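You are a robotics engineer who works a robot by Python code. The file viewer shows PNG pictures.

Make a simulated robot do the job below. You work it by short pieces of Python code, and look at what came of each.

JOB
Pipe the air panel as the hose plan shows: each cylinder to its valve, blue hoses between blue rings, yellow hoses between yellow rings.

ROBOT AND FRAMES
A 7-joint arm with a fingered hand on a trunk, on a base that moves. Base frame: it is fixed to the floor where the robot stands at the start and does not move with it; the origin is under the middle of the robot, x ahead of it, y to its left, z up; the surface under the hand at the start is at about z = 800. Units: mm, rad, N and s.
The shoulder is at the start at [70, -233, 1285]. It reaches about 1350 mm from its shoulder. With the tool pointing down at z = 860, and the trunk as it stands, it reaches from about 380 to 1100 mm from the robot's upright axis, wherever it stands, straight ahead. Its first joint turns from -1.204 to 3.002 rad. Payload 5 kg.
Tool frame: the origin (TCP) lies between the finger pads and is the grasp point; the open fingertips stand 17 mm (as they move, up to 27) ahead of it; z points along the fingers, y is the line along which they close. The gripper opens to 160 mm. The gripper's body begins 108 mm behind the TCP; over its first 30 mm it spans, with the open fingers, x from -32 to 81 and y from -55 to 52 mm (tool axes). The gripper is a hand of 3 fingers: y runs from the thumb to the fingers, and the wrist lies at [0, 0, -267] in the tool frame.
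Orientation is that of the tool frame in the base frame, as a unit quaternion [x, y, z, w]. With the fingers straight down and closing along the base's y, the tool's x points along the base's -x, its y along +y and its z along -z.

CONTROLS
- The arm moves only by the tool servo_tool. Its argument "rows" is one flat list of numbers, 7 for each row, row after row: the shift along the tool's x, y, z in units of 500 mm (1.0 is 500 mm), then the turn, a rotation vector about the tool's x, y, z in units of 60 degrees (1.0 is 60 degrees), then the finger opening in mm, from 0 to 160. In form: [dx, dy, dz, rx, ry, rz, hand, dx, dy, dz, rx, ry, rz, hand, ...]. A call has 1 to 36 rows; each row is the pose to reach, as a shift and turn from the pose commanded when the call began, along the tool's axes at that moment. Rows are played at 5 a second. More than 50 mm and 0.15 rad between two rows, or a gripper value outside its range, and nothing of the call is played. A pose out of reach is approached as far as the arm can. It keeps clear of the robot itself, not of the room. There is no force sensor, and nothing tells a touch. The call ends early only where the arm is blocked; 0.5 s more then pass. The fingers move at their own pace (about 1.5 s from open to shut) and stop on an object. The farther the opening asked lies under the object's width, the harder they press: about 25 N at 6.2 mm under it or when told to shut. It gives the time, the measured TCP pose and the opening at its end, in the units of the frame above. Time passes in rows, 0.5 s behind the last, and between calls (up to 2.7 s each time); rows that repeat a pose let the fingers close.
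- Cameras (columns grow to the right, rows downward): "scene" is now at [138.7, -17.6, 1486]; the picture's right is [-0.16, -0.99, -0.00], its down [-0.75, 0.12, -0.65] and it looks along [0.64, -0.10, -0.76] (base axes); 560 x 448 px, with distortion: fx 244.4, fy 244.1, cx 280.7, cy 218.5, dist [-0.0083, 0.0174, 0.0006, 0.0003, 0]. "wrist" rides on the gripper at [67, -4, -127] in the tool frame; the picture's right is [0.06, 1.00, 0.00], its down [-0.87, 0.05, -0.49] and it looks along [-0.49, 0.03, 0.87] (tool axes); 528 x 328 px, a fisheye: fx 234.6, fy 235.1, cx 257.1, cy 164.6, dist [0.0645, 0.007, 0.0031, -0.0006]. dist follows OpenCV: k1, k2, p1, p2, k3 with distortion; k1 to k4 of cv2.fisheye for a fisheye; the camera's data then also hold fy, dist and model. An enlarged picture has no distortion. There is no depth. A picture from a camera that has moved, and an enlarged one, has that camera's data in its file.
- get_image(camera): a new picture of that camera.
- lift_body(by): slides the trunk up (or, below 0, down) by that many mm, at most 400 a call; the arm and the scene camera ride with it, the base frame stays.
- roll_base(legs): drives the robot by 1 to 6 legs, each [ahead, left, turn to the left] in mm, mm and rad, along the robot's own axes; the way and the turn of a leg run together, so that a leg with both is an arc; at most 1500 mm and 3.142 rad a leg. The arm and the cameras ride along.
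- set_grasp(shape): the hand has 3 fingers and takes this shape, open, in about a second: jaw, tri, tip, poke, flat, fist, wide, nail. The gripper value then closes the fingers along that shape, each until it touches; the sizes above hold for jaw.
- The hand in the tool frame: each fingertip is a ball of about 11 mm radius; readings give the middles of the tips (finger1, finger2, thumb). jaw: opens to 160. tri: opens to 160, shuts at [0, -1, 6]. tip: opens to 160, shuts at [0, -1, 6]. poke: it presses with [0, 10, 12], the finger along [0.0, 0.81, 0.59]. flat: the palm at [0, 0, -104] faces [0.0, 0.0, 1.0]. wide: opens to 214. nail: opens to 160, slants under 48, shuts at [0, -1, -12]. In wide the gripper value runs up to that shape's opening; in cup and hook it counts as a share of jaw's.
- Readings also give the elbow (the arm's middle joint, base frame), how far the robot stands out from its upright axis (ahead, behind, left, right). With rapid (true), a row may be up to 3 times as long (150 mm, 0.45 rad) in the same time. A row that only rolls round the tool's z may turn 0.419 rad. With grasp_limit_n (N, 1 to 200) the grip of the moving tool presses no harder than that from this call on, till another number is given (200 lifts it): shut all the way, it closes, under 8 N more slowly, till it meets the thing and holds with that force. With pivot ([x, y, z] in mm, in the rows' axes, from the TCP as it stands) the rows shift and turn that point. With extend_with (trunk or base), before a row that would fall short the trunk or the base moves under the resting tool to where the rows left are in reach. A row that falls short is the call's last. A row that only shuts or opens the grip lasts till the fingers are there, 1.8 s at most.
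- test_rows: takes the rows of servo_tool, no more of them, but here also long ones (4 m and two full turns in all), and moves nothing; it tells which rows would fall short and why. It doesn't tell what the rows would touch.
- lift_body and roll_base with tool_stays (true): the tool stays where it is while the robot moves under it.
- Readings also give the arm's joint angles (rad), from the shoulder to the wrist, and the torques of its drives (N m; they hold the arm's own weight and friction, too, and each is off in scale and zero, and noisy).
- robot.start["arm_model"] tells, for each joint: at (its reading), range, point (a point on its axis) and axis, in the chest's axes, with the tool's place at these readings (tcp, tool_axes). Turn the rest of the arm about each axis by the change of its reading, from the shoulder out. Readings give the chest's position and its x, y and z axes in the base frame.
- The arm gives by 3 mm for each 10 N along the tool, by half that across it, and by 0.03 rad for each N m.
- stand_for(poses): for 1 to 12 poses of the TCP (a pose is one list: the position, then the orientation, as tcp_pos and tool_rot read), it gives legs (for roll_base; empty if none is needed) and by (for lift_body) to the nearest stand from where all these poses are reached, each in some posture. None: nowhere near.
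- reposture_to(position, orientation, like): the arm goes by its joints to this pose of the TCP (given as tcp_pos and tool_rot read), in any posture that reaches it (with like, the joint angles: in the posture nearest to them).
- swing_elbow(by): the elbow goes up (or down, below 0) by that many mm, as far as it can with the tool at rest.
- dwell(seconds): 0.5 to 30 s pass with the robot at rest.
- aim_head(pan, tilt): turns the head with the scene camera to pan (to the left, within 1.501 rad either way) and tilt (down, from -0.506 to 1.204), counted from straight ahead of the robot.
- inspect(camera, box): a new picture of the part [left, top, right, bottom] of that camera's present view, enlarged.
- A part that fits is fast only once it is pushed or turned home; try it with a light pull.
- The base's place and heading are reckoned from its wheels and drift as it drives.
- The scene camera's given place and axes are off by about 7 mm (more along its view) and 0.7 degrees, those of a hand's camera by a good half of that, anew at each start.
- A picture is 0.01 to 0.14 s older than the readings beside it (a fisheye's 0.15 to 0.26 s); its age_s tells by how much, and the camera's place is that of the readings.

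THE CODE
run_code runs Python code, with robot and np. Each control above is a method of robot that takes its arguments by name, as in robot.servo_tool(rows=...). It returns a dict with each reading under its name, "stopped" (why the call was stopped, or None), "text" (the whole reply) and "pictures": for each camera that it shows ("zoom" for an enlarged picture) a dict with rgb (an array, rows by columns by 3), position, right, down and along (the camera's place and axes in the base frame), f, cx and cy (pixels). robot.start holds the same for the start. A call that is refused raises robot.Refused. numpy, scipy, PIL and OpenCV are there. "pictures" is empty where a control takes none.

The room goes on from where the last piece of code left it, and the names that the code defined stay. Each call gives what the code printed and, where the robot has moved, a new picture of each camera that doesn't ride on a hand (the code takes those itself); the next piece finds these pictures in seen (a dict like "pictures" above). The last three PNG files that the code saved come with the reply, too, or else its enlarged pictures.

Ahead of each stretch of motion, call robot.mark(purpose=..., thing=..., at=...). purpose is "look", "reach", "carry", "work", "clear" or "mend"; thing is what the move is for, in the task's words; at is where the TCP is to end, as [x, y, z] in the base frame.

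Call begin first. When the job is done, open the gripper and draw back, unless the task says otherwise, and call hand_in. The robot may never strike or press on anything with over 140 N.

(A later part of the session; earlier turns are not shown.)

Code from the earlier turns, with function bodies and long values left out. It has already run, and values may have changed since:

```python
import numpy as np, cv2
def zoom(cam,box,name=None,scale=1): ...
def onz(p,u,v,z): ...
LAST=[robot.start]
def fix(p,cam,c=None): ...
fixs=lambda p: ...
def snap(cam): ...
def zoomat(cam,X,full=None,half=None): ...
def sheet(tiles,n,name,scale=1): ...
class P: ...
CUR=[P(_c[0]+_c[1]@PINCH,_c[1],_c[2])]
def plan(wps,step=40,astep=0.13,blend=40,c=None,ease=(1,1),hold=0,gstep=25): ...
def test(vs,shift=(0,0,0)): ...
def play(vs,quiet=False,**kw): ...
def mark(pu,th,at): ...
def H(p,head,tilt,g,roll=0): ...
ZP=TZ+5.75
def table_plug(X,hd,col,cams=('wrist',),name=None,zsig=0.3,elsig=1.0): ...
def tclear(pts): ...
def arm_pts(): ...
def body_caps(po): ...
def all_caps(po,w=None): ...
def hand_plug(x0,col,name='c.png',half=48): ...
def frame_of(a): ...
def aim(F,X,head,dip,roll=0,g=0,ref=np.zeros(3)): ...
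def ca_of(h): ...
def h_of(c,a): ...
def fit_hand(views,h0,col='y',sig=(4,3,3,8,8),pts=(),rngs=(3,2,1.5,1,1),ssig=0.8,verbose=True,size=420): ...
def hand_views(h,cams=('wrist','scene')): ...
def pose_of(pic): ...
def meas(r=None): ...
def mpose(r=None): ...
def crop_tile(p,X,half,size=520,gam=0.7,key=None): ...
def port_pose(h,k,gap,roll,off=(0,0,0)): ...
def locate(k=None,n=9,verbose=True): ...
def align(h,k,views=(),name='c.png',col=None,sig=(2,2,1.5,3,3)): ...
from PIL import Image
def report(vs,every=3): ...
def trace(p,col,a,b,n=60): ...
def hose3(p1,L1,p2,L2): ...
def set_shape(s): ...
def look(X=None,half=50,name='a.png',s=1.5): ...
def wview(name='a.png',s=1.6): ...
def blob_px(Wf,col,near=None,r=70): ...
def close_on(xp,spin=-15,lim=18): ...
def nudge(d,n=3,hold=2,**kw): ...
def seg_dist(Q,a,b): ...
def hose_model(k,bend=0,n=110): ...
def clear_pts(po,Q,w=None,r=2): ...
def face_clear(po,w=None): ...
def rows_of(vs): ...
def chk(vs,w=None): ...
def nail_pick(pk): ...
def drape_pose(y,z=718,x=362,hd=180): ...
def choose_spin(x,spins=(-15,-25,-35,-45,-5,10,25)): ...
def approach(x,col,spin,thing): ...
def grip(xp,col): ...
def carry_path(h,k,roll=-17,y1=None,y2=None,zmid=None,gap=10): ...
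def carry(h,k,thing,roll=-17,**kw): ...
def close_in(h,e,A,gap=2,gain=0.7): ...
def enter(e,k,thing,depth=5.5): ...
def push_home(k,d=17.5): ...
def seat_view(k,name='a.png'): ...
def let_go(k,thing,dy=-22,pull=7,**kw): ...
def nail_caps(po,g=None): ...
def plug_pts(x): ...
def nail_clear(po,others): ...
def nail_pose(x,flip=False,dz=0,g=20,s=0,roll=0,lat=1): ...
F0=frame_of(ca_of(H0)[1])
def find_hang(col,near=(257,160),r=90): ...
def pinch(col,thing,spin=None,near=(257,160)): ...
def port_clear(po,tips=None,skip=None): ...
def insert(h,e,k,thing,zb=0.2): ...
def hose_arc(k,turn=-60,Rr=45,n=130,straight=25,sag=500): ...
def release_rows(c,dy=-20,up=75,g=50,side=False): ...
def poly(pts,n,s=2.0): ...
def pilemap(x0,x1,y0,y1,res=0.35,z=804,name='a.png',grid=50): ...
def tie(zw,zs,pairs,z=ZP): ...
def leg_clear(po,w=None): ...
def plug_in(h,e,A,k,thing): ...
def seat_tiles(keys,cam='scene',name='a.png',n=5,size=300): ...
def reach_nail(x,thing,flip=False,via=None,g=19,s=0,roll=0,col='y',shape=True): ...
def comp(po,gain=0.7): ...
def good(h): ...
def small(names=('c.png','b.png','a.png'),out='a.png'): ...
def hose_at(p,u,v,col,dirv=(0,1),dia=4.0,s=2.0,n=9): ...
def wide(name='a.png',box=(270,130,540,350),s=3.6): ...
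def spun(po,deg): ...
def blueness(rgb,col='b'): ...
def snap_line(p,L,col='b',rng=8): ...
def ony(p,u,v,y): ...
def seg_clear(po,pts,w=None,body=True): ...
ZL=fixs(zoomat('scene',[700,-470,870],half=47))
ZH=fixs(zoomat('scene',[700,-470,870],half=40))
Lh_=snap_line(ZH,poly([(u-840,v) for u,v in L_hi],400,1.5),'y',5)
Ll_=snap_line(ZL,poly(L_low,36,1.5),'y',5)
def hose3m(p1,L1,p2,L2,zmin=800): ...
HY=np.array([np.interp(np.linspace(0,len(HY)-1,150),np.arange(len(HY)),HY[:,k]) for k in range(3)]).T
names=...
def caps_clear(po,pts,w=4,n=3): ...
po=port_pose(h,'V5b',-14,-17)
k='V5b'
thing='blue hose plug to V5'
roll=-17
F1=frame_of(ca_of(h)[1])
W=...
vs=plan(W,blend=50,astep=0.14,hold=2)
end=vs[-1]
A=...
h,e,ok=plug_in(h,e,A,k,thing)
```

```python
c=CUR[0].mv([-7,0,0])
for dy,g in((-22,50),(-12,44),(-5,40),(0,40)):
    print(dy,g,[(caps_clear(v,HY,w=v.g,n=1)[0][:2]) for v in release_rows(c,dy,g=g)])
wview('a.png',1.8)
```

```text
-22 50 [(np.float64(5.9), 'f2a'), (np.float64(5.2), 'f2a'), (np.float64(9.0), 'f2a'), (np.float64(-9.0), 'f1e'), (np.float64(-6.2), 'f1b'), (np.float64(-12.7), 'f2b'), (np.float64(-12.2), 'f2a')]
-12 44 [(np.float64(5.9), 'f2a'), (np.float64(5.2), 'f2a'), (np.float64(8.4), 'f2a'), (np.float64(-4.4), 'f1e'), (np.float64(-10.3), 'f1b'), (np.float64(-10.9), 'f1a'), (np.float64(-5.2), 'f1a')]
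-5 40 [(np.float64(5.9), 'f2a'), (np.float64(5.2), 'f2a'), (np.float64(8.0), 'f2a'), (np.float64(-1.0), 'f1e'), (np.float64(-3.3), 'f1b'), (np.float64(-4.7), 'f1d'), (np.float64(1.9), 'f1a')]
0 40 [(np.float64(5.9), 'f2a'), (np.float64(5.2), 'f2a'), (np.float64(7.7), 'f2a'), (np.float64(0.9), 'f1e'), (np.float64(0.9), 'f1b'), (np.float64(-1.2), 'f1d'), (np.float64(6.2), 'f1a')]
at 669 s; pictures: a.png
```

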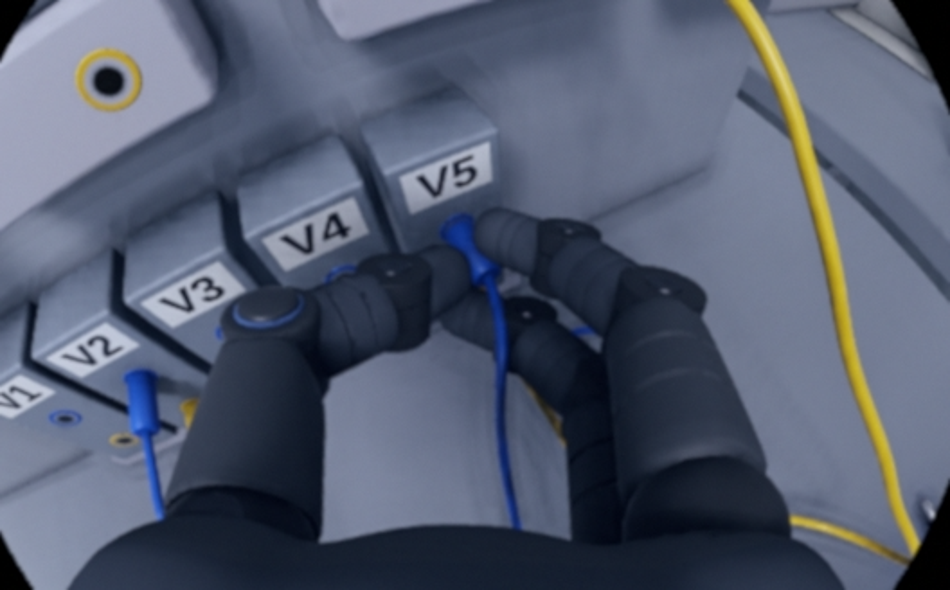

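```python
let_go(k,thing,dy=-5,g=40)
seat_tiles(['V5b','V5y','PUNCHy'],'scene')
wview('b.png',1.5)
```

```text
pull: came back [-1.5  -0.51 -0.69]
t 671.9 n 7 pinch [ 739.98 -391.08  961.61] err [0.58 1.82 2.5 ] [ 0.11 -0.1   0.33] w 40.0 q [ 0.44  0.95 -1.26  2.    0.99 -1.14  2.51] elb [ 232. -666. 1216.]
at 672 s; pictures: scene, a.png, b.png
```

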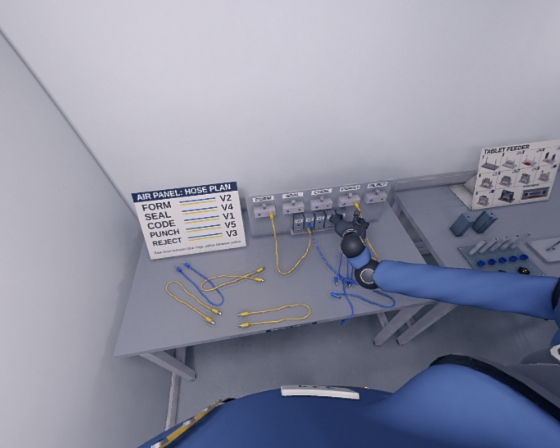

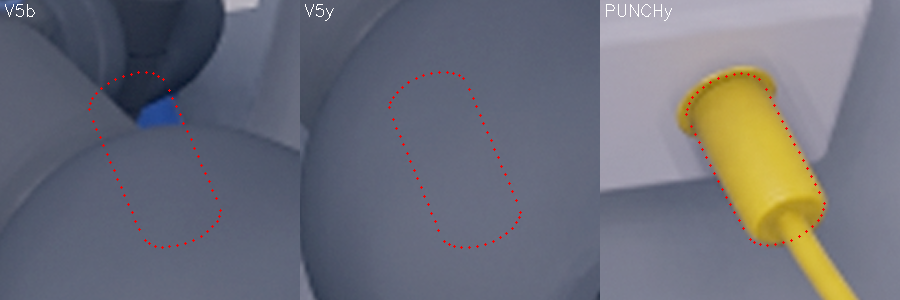

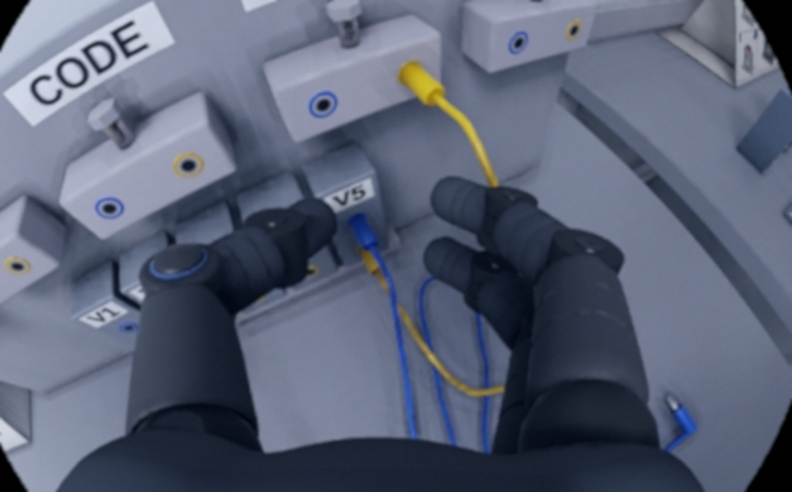

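```python
Wf=fix(snap('wrist'),'wrist'); X=onz(Wf,683/1.5,417/1.5,ZP); T=onz(Wf,668/1.5,395/1.5,ZP); Hs=onz(Wf,668/1.5,448/1.5,ZP-2); print(X,T,Hs)
hd=np.degrees(np.arctan2(*(T-X)[1::-1])); print(hd)
x=table_plug(X,hd,'b',name='a.png')
z=zoom('wrist',[400,230,500,320]); Image.fromarray(z['rgb']).save('b.png')
```

```text
[ 553.88 -561.5   807.51] [ 577.43 -560.53  807.51] [ 542.2  -534.58  805.51]
2.35661788823864
plug [ 552.13 -560.84  807.55    2.54    0.09] [50] 1.13
at 672 s; pictures: a.png, b.png
```

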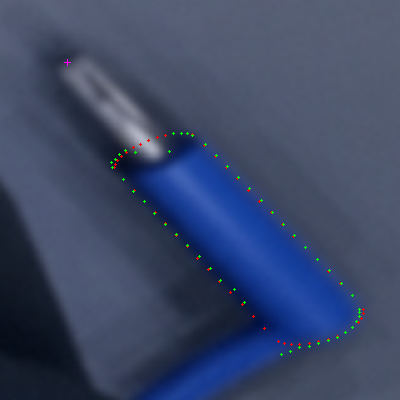

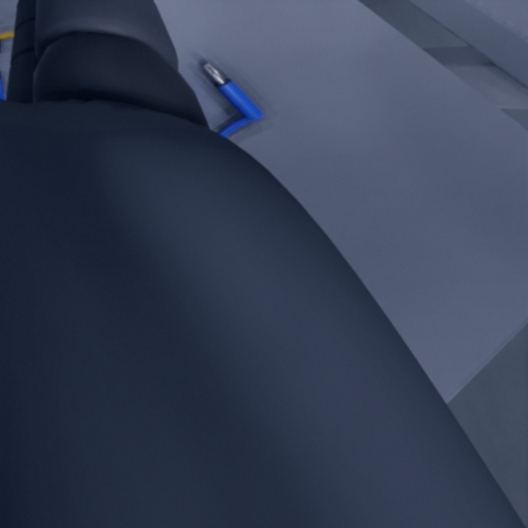

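```python
thing='blue hose plug for PUNCH'
xf=x.copy(); xf[4]=0
hov=nail_pose(xf,True,dz=45,g=21)
mid=H([545,-540,965],150,-3,40)
v1=plan([aim(F0,[670,-400,985],35,12,-17,g=40),aim(F0,[590,-460,990],85,35,-15,g=40),mid],astep=0.14,blend=50)
print([caps_clear(v,HY,w=v.g,n=1)[0][0] for v in v1])
v2=plan([hov.mv([-4,-4,50],g=40),hov.mv([0,0,22]),hov],c=P(mid.p,mid.R,160),astep=0.14,hold=1)
print([caps_clear(v,HY,w=v.g,n=1)[0][0] for v in v2])
if chk(v1+v2):
    mark('reach',thing,hov.mv([0,0,-45])); play(v1); set_shape('nail'); play(v2,grasp_limit_n=18)
    xw=table_plug(xf[:3],xf[3],'b',name='b.png'); wview('a.png',1.4); look([560,-450,820],70,'c.png',1.5)
```

```text
[np.float64(3.3), np.float64(7.0), np.float64(12.3), np.float64(19.3), np.float64(27.7), np.float64(34.2), np.float64(38.0), np.float64(42.8), np.float64(48.7), np.float64(55.8), np.float64(63.6), np.float64(70.0), np.float64(74.3), np.float64(76.3), np.float64(77.5), np.float64(78.1), np.float64(79.1), np.float64(80.3), np.float64(81.0), np.float64(81.7), np.float64(82.1), np.float64(82.6), np.float64(83.2), np.float64(84.1), np.float64(84.7), np.float64(85.1)]
[np.float64(56.4), np.float64(52.3), np.float64(47.9), np.float64(46.1), np.float64(45.0), np.float64(42.6), np.float64(35.3), np.float64(27.5), np.float64(25.7), np.float64(25.7)]
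n 36 face 43 edge 26 wrist 216 q [ 0.67  1.24 -1.16  1.77 -1.16 -0.34  0.35] every row is in reach
t 677.9 n 26 pinch [ 544.31 -537.38  965.46] err [-0.69  2.62  0.46] [-0.05 -0.23  0.32] w 40.3 q [ 0.78  1.34 -1.13  2.01 -1.3  -0.35  1.1 ] elb [ 194. -770. 1435.] 
t 681.3 n 10 pinch [ 551.11 -556.81  847.46] err [-0.97  3.04  1.56] [ 0.1  -0.21  0.01] w 26.3 q [ 0.68  1.25 -1.2   1.78 -1.14 -0.35  0.36] elb [ 216. -757. 1386.] 
plug [ 551.39 -560.93  808.63    2.01    3.86] [54] 1.33
at 681 s; pictures: scene, b.png, a.png, c.png
```

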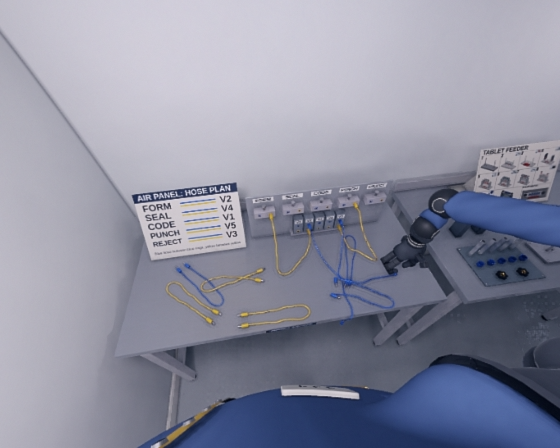

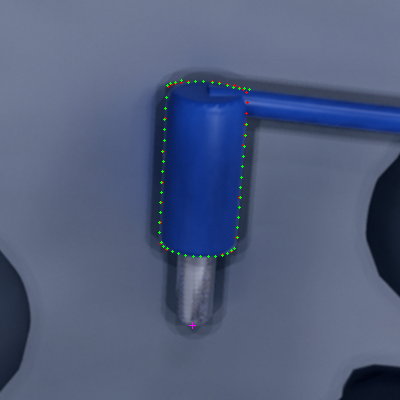

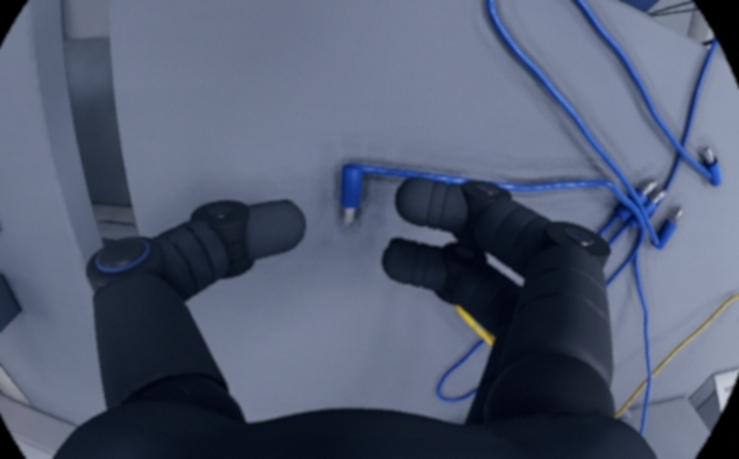

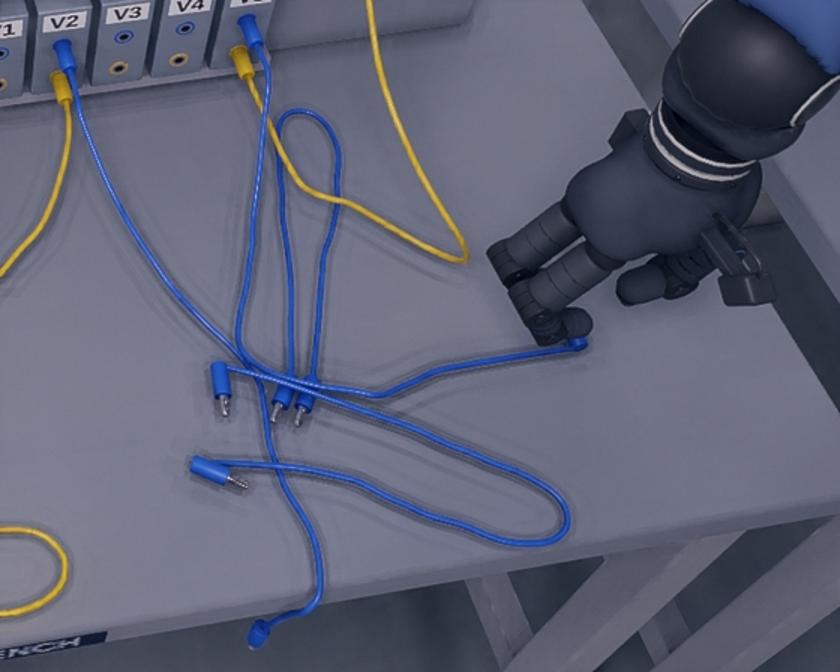

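```python
look([550,-360,810],22,'a.png',1.6)
z=zoom('wrist',[410,90,520,200]); Image.fromarray(z['rgb']).resize((800,800),Image.BICUBIC).save('b.png')
```

```text
at 681 s; pictures: a.png, b.png
```

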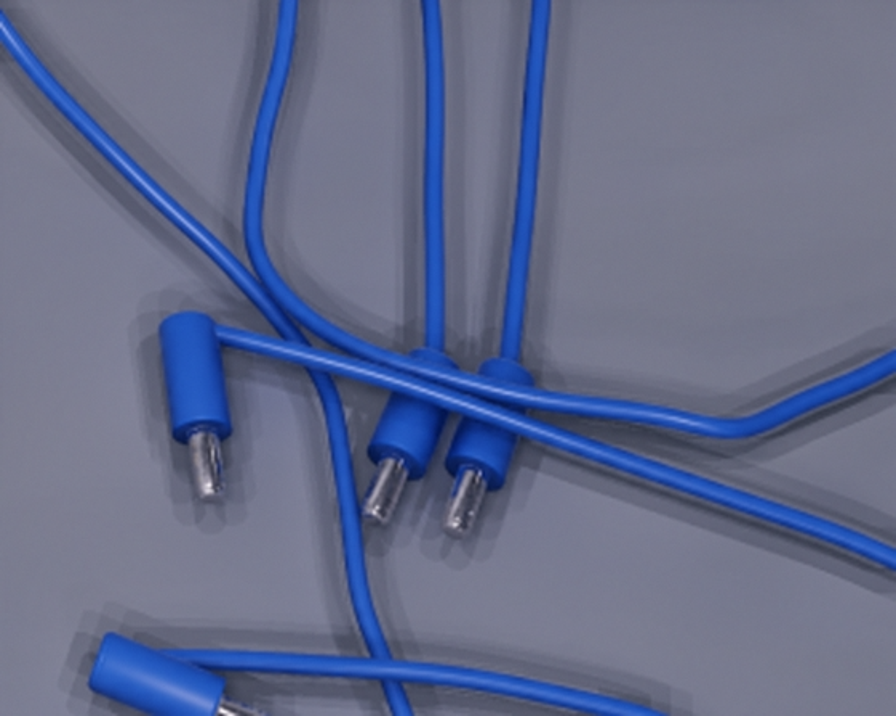

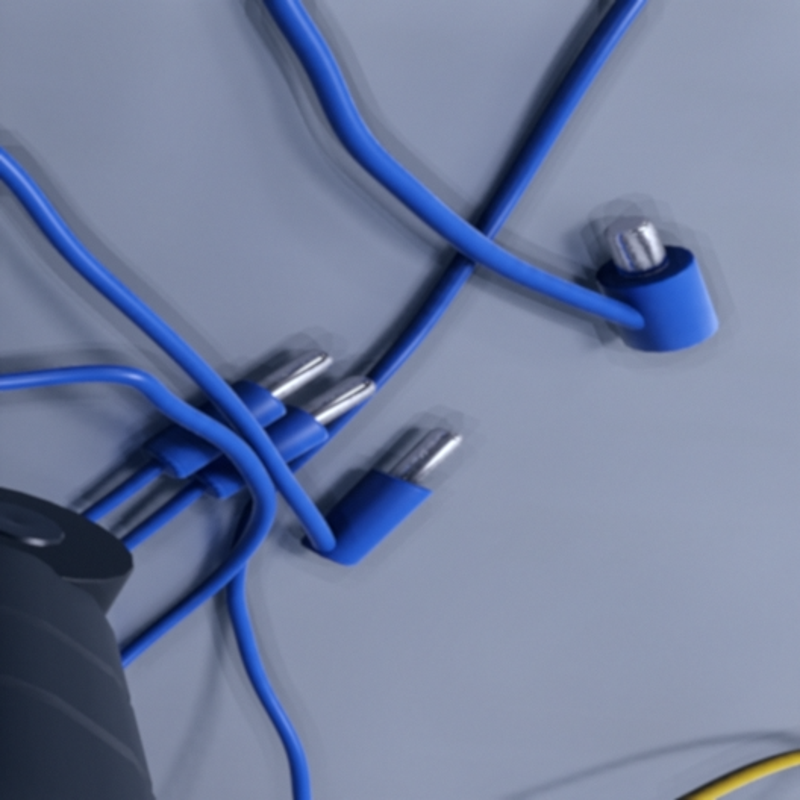

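```python
pk=comp(nail_pose(xw,True,g=19,s=-7),0.85); want=nail_pose(xw,True,g=19,s=-7).p
play(plan([pk.mv([0,0,22]),pk],step=18,blend=8,gstep=6),quiet=True); print('off',meas()[0]-want)
B=[215,115,295,195]; t0=zoom('wrist',B)['rgb']
play([pk.mv([0,0,0],g=0)],grasp_limit_n=5); t1=zoom('wrist',B)['rgb']
up=[pk.mv([0,0,d],g=0) for d in(6,14,22,32)]
rel=drape_pose(-455)
vs=up+plan([H([520,-545,900],181,0,0),H([440,-490,900],180,0,0),H([385,-462,860],178,-8,0),H([368,-455,790],178,-20,0),rel],c=up[-1],ease=(0,1),blend=40,step=34)
if chk(vs,0) and LAST[0]['gripper_width']>2:
    mark('carry',thing,rel); play(vs,grasp_limit_n=15)
t2=zoom('wrist',B)['rgb']; sheet([t0,t1,t2],3,'b.png'); look([540,-430,800],70,'a.png',1.5)
```

```text
off [-0.04  0.24  1.7 ]
t 684.2 n 1 pinch [ 544.32 -559.89  802.66] err [-0.86  2.86  1.76] [ 0.14 -0.21  0.4 ] w 1.7 q [ 0.64  1.22 -1.22  1.73 -1.06 -0.36  0.31] elb [ 211. -746. 1368.] 
n 17 face 209 edge -12 wrist 196 q [ 0.08  1.25 -1.5   1.97  0.58 -0.63 -0.39] every row is in reach
at 684 s; pictures: scene, b.png, a.png
```

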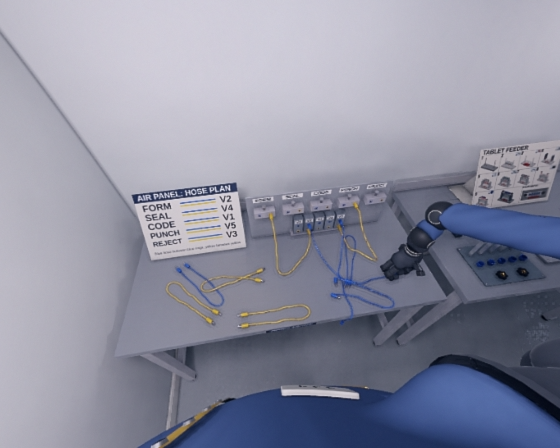

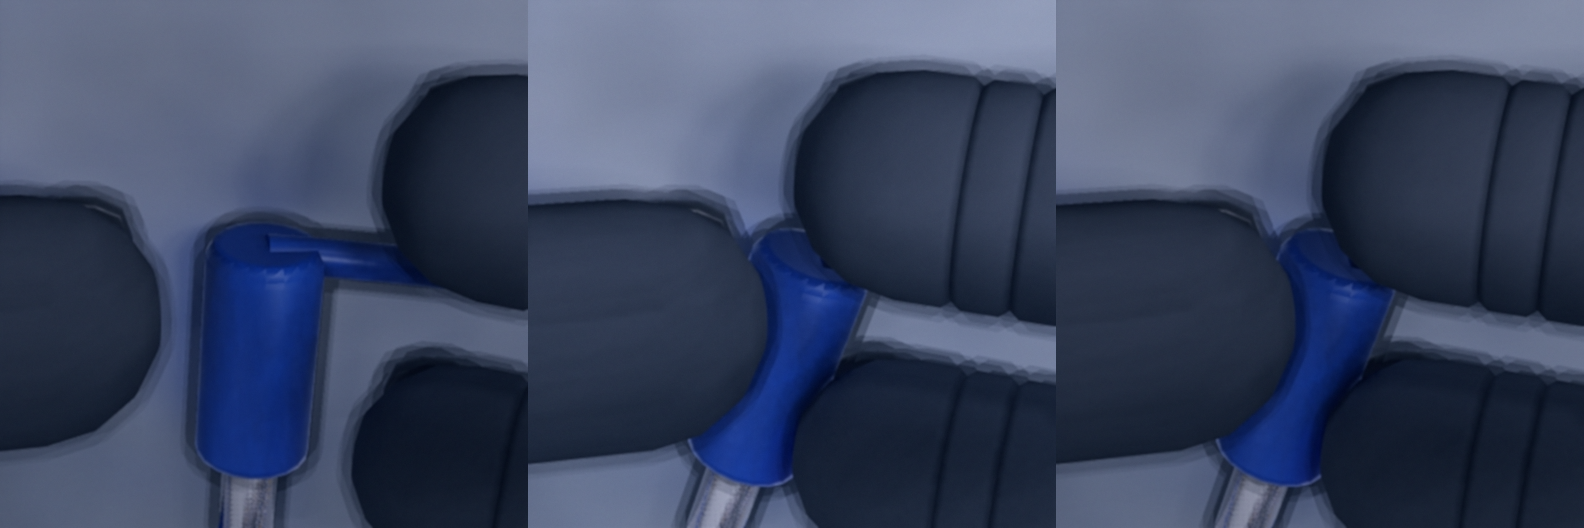

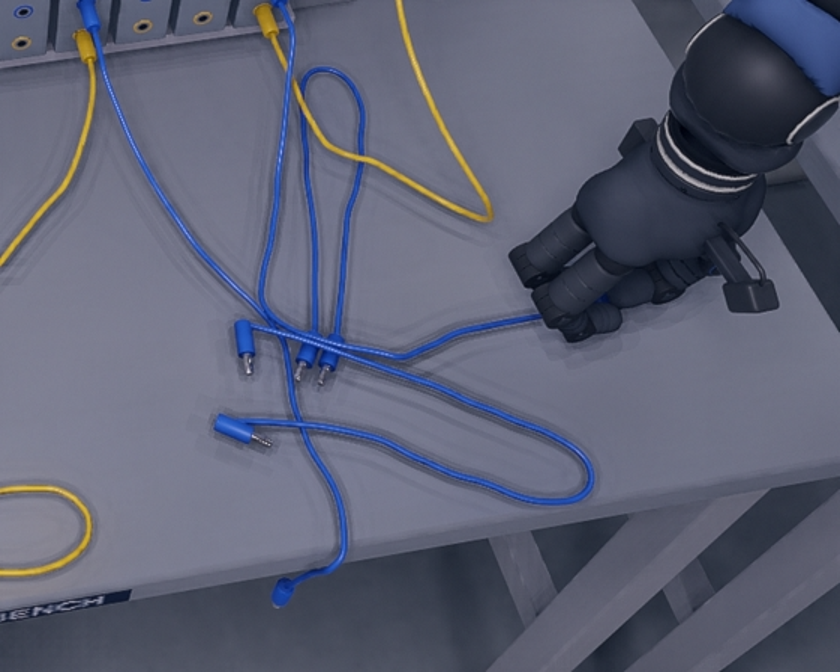

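```python
def held(col):
    im=zoom('wrist',[240,140,275,185])['rgb']; b=blueness(im,col); f=float((b>(0.42 if col=='b' else 0.3)).mean()); print('held frac %.2f'%f,'w',LAST[0]['gripper_width']); return f>0.12
held('b')
mark('carry',thing,rel); play(up+[up[-1].mv([-3,2,14])],grasp_limit_n=12,quiet=True)
t1=zoom('wrist',B)['rgb']
if held('b'):
    vs=plan([H([520,-545,900],181,0,0),H([440,-490,900],180,0,0),H([385,-462,860],178,-8,0),H([368,-455,790],178,-20,0),rel],blend=40,step=34)
    play(vs)
t2=zoom('wrist',B)['rgb']; sheet([t1,t2],2,'b.png'); look([540,-430,800],70,'a.png',1.5)
```

```text
held frac 0.14 w 1.7
held frac 0.15 w 0.0
t 689.2 n 13 pinch [ 360.99 -452.99  718.98] err [-1.01  2.01  0.98] [-0.18 -0.01  0.19] w 0.0 q [ 0.11  1.25 -1.54  1.98  0.59 -0.64 -0.4 ] elb [  94. -752. 1328.]
at 689 s; pictures: scene, b.png, a.png
```

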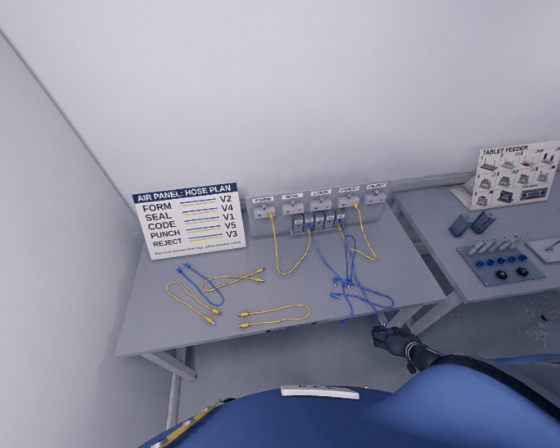

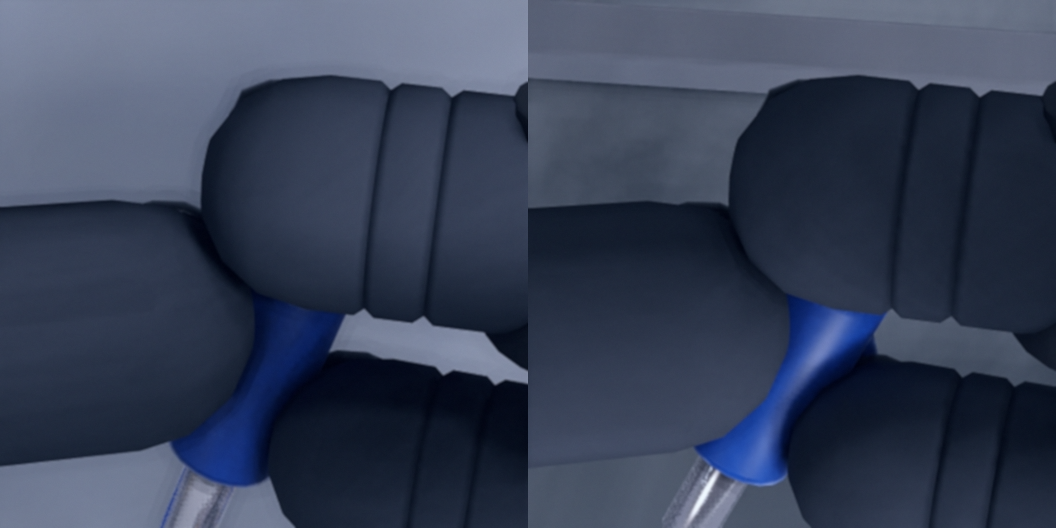

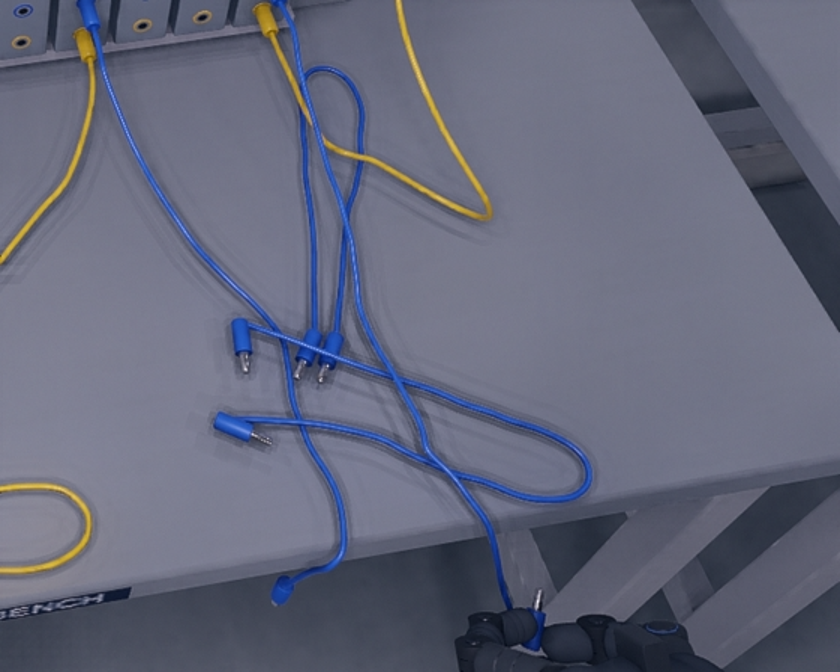

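```python
mark('clear',thing,CUR[0]); set_shape('jaw'); wview('a.png',1.4)
```

```text
at 690 s; pictures: scene, a.png
```

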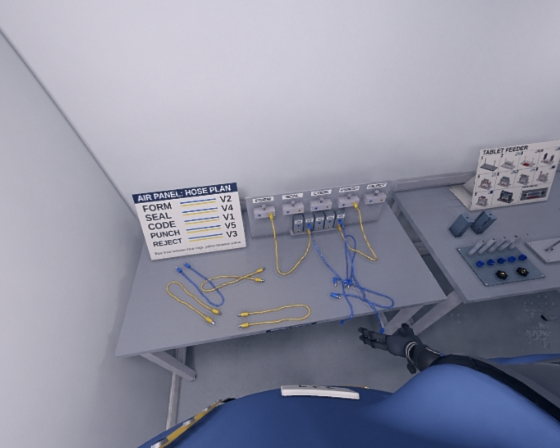

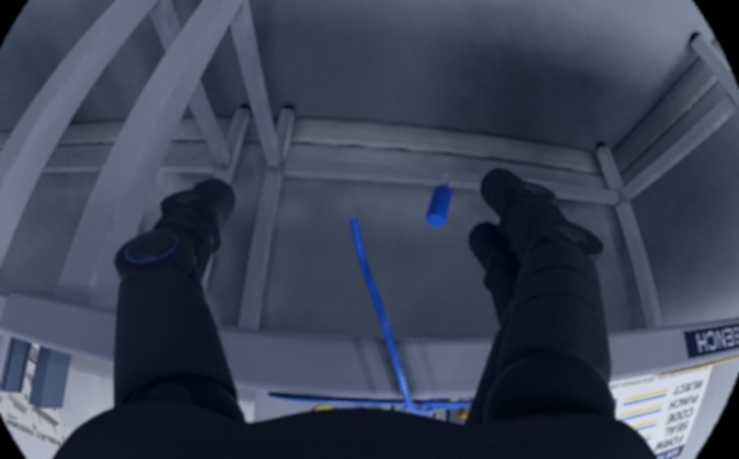

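```python
wview('a.png',1.4); x=find_hang('b'); print(choose_spin(x))
```

```text
plug [ 373.91 -441.74  698.16  322.92  -79.75] [ 0.14 -0.11 -0.98] [30] 0.44 sd [1.17 0.16 0.71 6.54 0.97]
tri [ 379.82 -431.71  694.06] [0.3 0.3] plug [ 379.65 -431.56  693.69  305.51  -88.18] [53, 54] 1.03 sd [0.04 0.02 0.04 8.13 0.21]
edge [23.7 28.6 34.  29.7 19.5 14.5 11.3]
-15
at 694 s; pictures: a.png, b.png
```

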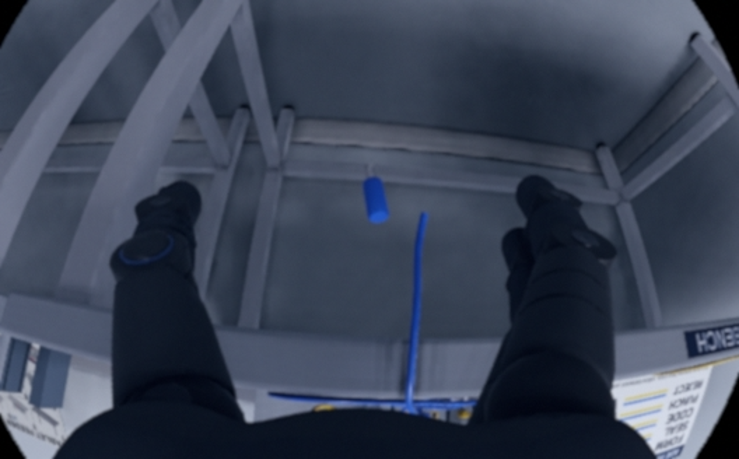

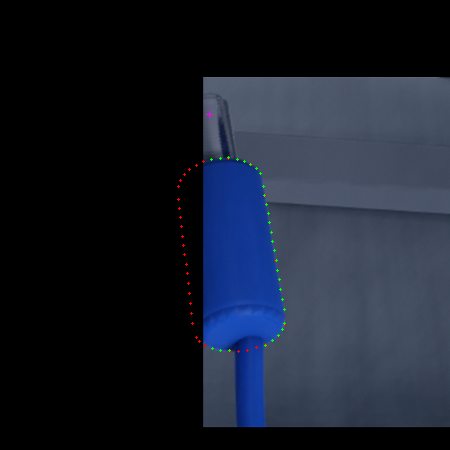

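```python
def swing(col,n=4,near=(257,150)):
    out=[]
    for i in range(n): out.append(blob_px(snap('wrist'),col,near,90))
    print('plug px',out); return np.ptp(np.array(out),axis=0).max()
swing('b'); wview('a.png',1)
```

```text
plug px [(np.int64(284), np.int64(147)), (np.int64(284), np.int64(147)), (np.int64(284), np.int64(147)), (np.int64(284), np.int64(147))]
at 694 s; pictures: a.png
```

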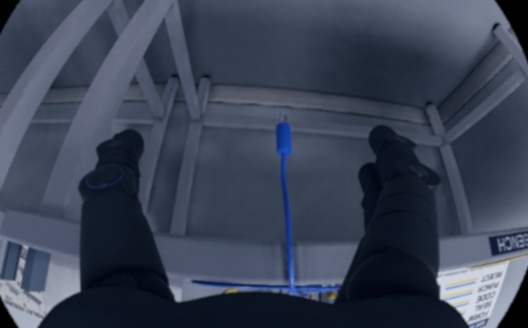

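```python
h=pinch('b',thing,near=(284,147)); print(good(h))
```

```text
plug [ 377.6  -431.84  694.89  353.95  -84.33] [ 0.1  -0.01 -1.  ] [53] 0.66 sd [0.47 0.08 0.29 2.69 0.76]
tri [ 379.81 -431.72  694.08] [0.3 0.3] plug [ 379.6  -431.55  693.72  481.18  -91.79] [53, 54] 1.08 sd [0.04 0.02 0.05 8.43 0.2 ]
edge [19.8 23.6 28.1 28.  16.9 10.   1.9]
n 11 face 395 edge 18 wrist 178 q [ 0.11  1.23 -1.51  1.91  0.54 -0.45 -0.06] every row is in reach
t 696.2 n 11 pinch [ 381.54 -433.23  707.76] err [ 0.85  0.66 -0.21] [-0.14 -0.1   0.09] w 24.3 q [ 0.1   1.23 -1.5   1.92  0.56 -0.45 -0.08] elb [  94. -752. 1320.] 
beta 34.4 skew -1.3 centre from pinch (ahead,left,up) [5.84 0.25 0.1 ] n [53] rms 1.08 sd [0.41 0.02 0.23 2.06 0.88]
t 698.7 n 4 pinch [ 381.1  -432.7   707.57] err [0.35 1.55 0.34] [-0.26 -0.06  0.11] w 6.1 q [ 0.1   1.23 -1.5   1.92  0.56 -0.45 -0.08] elb [  96. -751. 1320.] 
h [ 3.35 -1.27 -1.16 36.83  8.45  0.   -0.  ] sd [0.94 0.33 1.79 3.6  0.99] n [30] rms 0.43 tip [ 20.51 -10.94  29.56]
True
at 699 s; pictures: scene, b.png, a.png
```

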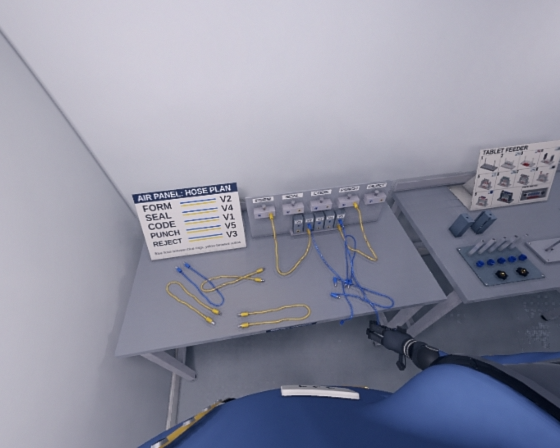

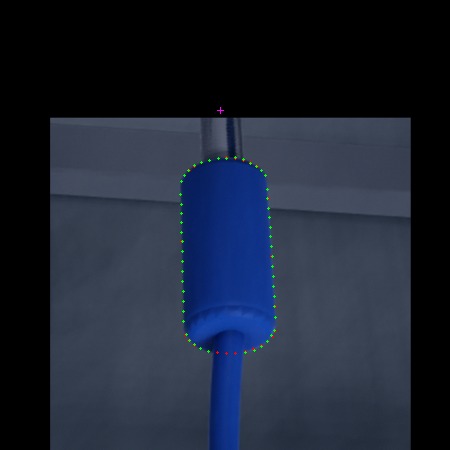

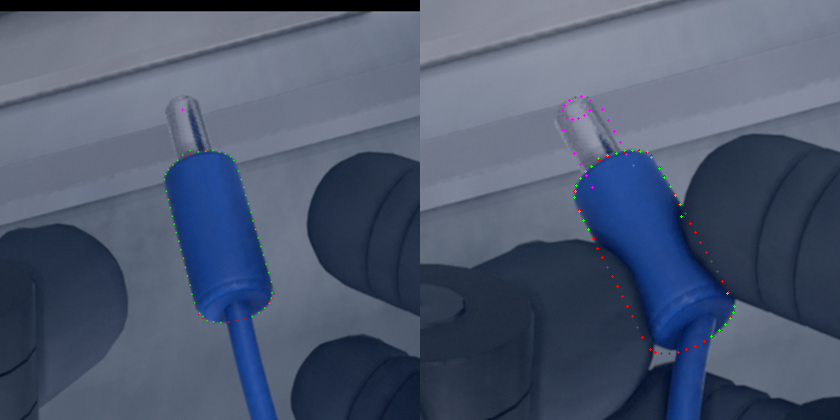

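```python
k='PUNCHb'; roll=-17
h,t=fit_hand(hand_views(h,('wrist',)),h,'b')
F1=frame_of(ca_of(h)[1]); c=CUR[0]
W=[c.mv([-25,0,50]),aim(F1,[372,-450,875],150,55,-15),aim(F1,[480,-515,950],100,25,-15),aim(F1,[625,-500,1020],50,10,roll),port_pose(h,k,50,roll,(0,-14,12)),port_pose(h,k,10,roll)]
vs=plan(W,blend=50,astep=0.14,hold=2); end=vs[-1]
print([caps_clear(v,HY,n=1)[0][0] for v in vs][-16:])
print('after:',test(vs[::2]+[end.mv([32,0,0])]+release_rows(end.mv([25,0,0])))[:200])
if chk(vs,5):
    mark('carry',thing,end); play(vs); print('wrist clearance %.0f'%tclear(arm_pts()))
    h,e,A=align(h,k,name='a.png'); wview('b.png',1.5)
```

```text
h [ 3.1  -1.35 -0.76 36.27  8.69  0.    0.  ] sd [0.97 0.32 1.71 3.31 0.88] n [31] rms 0.50 tip [ 20.42 -10.93  29.27]
[np.float64(105.7), np.float64(101.0), np.float64(99.9), np.float64(101.0), np.float64(98.9), np.float64(90.4), np.float64(77.1), np.float64(63.3), np.float64(47.7), np.float64(35.6), np.float64(29.1), np.float64(25.9), np.float64(21.0), np.float64(18.6), np.float64(18.6), np.float64(18.6)]
after: every row is in reach
n 33 face 25 edge 19 wrist 190 q [ 0.8   1.04 -1.6   2.01  0.59 -1.21  3.01] every row is in reach
t 706.2 n 33 pinch [ 760.04 -387.    983.88] err [1.58 1.25 0.14] [-0.18  0.02  0.39] w 0.1 q [ 0.27  0.91 -0.95  2.02  0.71 -1.13  2.52] elb [ 192. -656. 1193.] 
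wrist clearance 237
h [ 5.   -2.51 -2.41 32.51 10.6  -0.    0.  ] sd [1.19 0.39 2.13 3.49 0.94] n [30] rms 0.68 tip [18.8  -9.66 32.66]
rings ['PUNCHb', 'CODEy', 'CODEb', 'REJECTb', 'REJECTy'] hand shift [-0.79  0.55 -0.01] turn [ 0.05  0.03 -0.08] rms 0.24
tip - hole [-7.71  0.43 -3.21] axis [ 1.    0.02 -0.07]
at 706 s; pictures: scene, a.png, b.png
```

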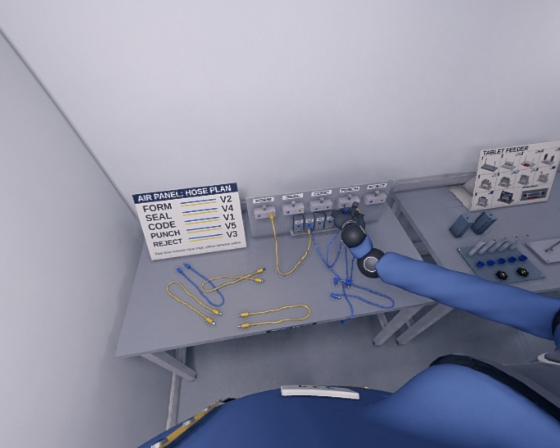

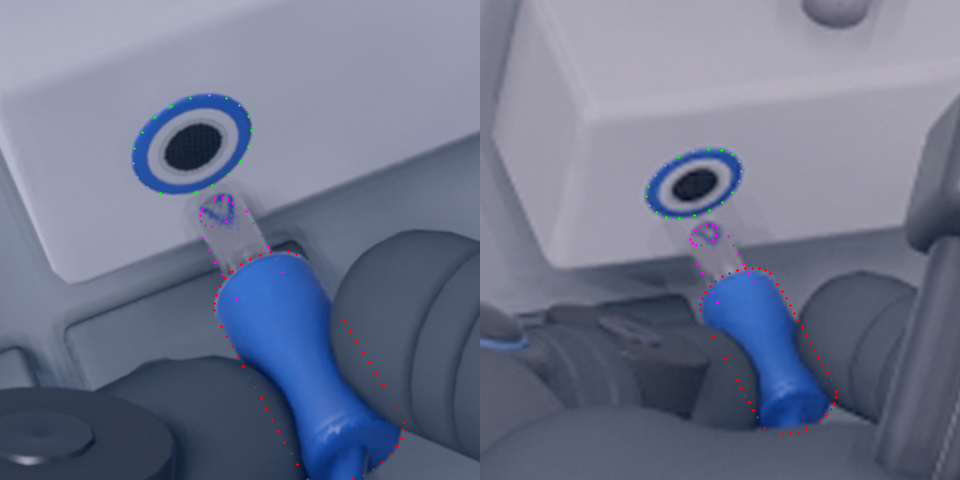

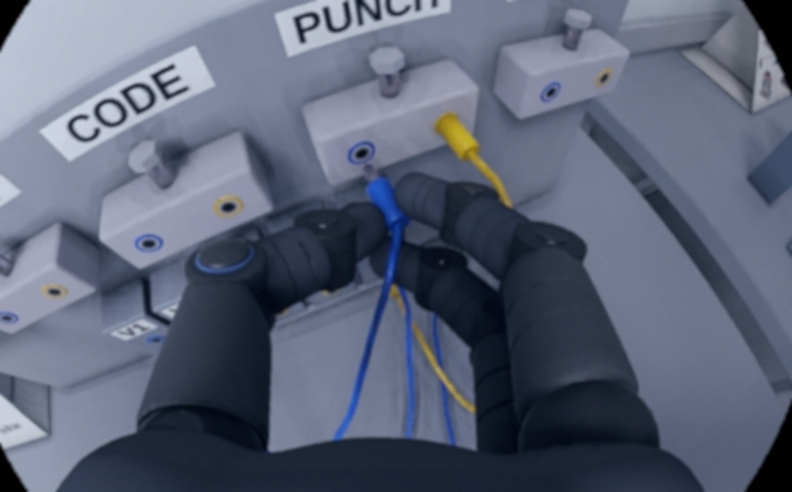

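```python
h2,t=fit_hand(hand_views(h,('wrist','scene')),h,'b'); sheet(t,2,'b.png')
h,e,A=align(h2,k,name='a.png',sig=(1,1,0.7,2,3))
```

```text
h [ 4.66 -2.48 -1.57 29.98  9.64 -0.01  0.01  0.63 -0.84] sd [0.86 0.25 1.15 1.35 0.64] n [29, 33] rms 0.98 tip [18.46 -9.01 32.62]
h [ 4.64 -2.61 -1.66 30.52 10.5  -0.   -0.  ] sd [0.42 0.19 0.58 1.19 0.86] n [30] rms 0.57 tip [18.46 -9.31 32.46]
rings ['PUNCHb', 'CODEy', 'CODEb', 'REJECTb', 'REJECTy'] hand shift [-0.79  0.55 -0.01] turn [ 0.05  0.02 -0.08] rms 0.25
tip - hole [-8.16  0.28 -3.44] axis [ 0.99  0.01 -0.1 ]
at 706 s; pictures: b.png, a.png
```

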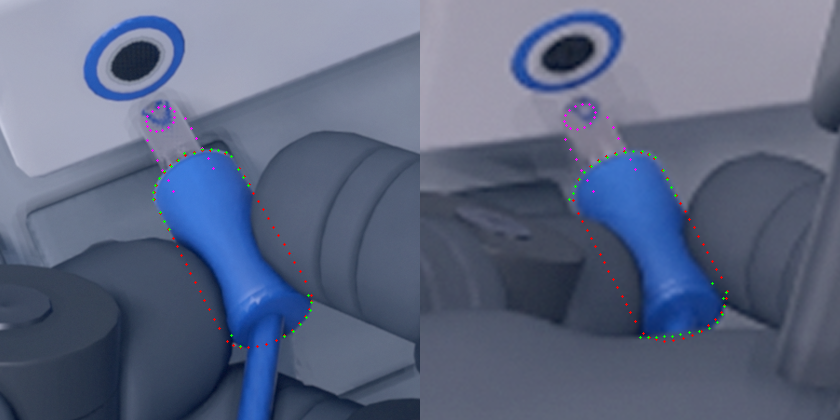

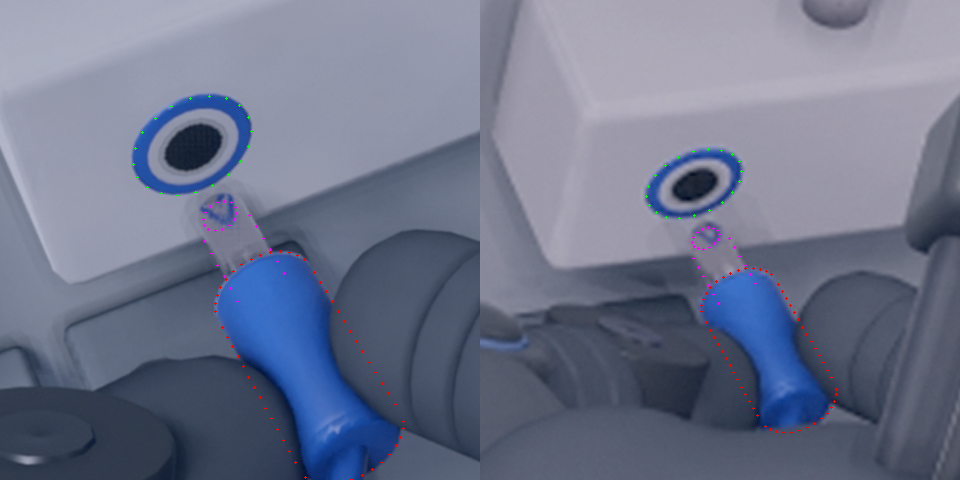

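```python
h,e,A=align(np.array([4.8,-2.55,-2.0,32.8,10.5]),k,name='a.png',sig=(1.5,1.5,1,2,3))
h,e,ok=plug_in(h,e,A,k,thing); print(ok); small()
```

```text
h [ 4.97 -2.45 -2.34 32.09 10.1  -0.   -0.  ] sd [0.53 0.22 0.81 1.42 0.94] n [29] rms 0.37 tip [18.77 -9.46 32.74]
rings ['PUNCHb', 'CODEy', 'CODEb', 'REJECTb', 'REJECTy'] hand shift [-0.79  0.55 -0.01] turn [ 0.05  0.02 -0.08] rms 0.24
tip - hole [-7.74  0.24 -3.3 ] axis [ 1.    0.01 -0.08]
h [ 5.06 -2.35 -2.53 31.54  9.93 -0.   -0.  ] sd [0.69 0.25 1.1  1.81 0.82] n [28] rms 0.33 tip [18.43 -9.29 33.07]
rings ['PUNCHb', 'CODEy', 'CODEb', 'REJECTb', 'V4y', 'V3y', 'REJECTy'] hand shift [ 0.88 -1.77 -2.27] turn [-0.1  -0.18 -0.16] rms 0.82
tip - hole [-3.1  -0.02  0.56] axis [ 1.   -0.01 -0.03]
entered: moved [ 9.18 -1.06 -2.12] of 8.6
h [ 5.07 -2.66 -3.17 30.58 11.32 -0.   -0.  ] sd [0.74 0.28 1.18 1.93 1.06] n [26] rms 0.42 tip [17.35 -9.04 33.52]
rings ['CODEy', 'V4b', 'CODEb', 'REJECTb', 'V4y', 'V3y', 'REJECTy'] hand shift [-1.06 -0.67 -0.78] turn [ 0.02 -0.06 -0.01] rms 0.92
tip - hole [ 3.99 -0.   -1.37] axis [ 1.    0.01 -0.05]
pushed: moved [11.31  0.11  0.96] lag 6.2 w 0.1
True
at 711 s; pictures: scene, a.png
```

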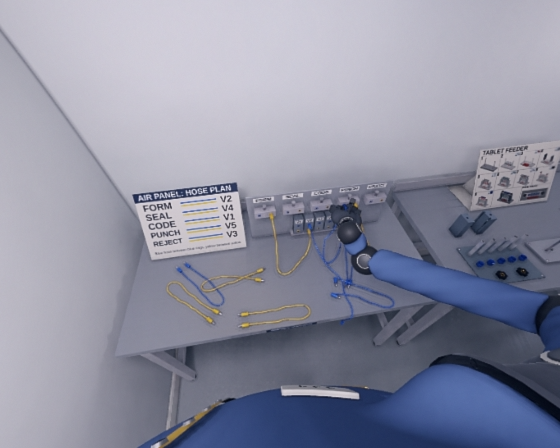

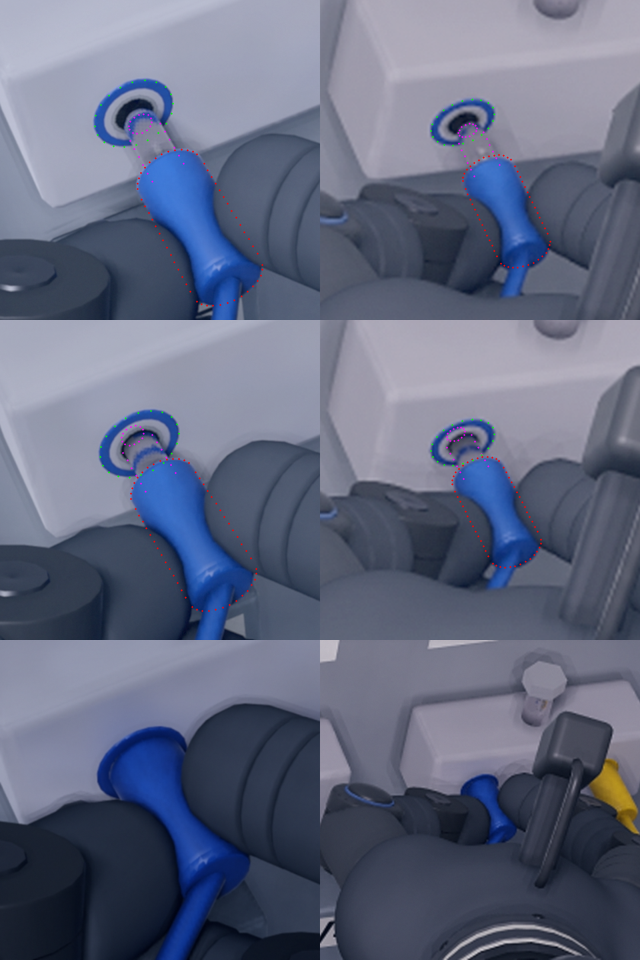

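```python
c=CUR[0].mv([-7,0,0])
def tips_of(g): return [[15,10.4+g/2,6.2],[-15,10.4+g/2,6.2],[0,-12-g/2,5.3]]
for dy,g in((-10,44),(0,40)):
    print(dy,g,[(caps_clear(v,HY,w=v.g,n=1)[0][0],port_clear(v,tips_of(v.g))) for v in release_rows(c,dy,g=g)])
let_go(k,thing,dy=0,g=40)
wview('b.png',1.5); look([620,-370,850],62,'a.png',1.5)
```

```text
-10 44 [(np.float64(10.5), {'PUNCHy': 10.6}), (np.float64(9.7), {'PUNCHy': 11.9}), (np.float64(8.3), {'PUNCHy': 11.8}), (np.float64(12.1), {}), (np.float64(23.3), {}), (np.float64(44.9), {}), (np.float64(55.9), {})]
0 40 [(np.float64(10.5), {'PUNCHy': 10.6}), (np.float64(9.7), {'PUNCHy': 11.9}), (np.float64(9.0), {'PUNCHy': 12.6}), (np.float64(16.0), {}), (np.float64(30.3), {}), (np.float64(50.1), {}), (np.float64(60.3), {})]
pull: came back [-0.7   1.11 -0.28]
t 713.8 n 7 pinch [ 735.2  -385.89 1061.67] err [-2.18  2.37  2.42] [-0.18  0.02  0.15] w 38.9 q [ 0.32  0.95 -1.    2.16  0.98 -1.19  2.3 ] elb [ 199. -673. 1213.]
at 714 s; pictures: scene, b.png, a.png
```

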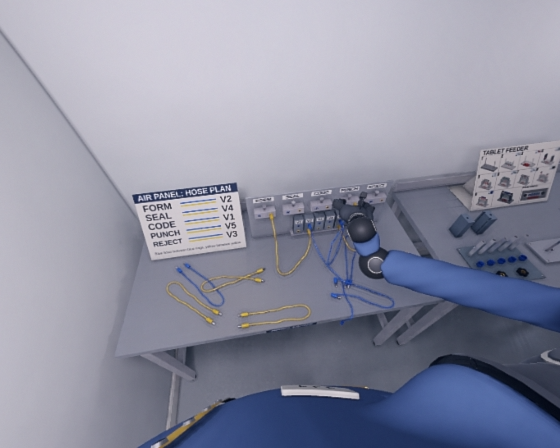

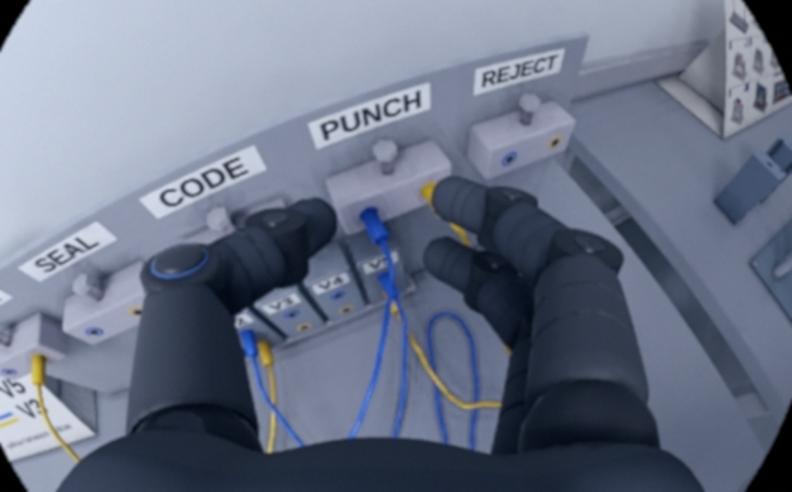

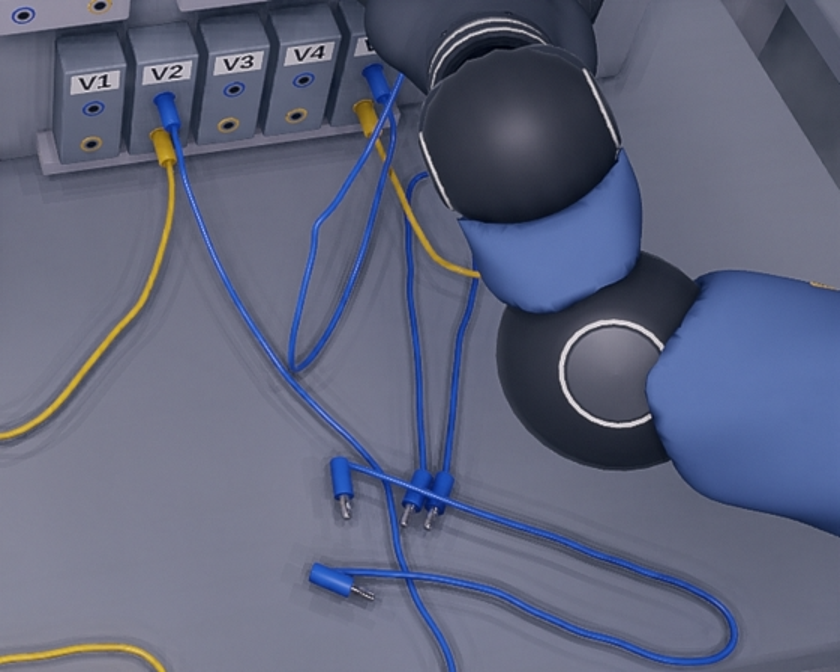

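```python
ZS=fixs(zoomat('scene',[690,-340,860],half=32)); ZW=fix(zoom('wrist',[190,130,350,310]),'wrist')
sheet([cv2.resize(ZS['rgb'],(1000,800),interpolation=cv2.INTER_CUBIC)],1,'a.png'); Image.fromarray(ZW['rgb']).resize((1056,1056),Image.BICUBIC).save('b.png'); print(ZW['rgb'].shape)
```

```text
(528, 528, 3)
at 714 s; pictures: a.png, b.png
```

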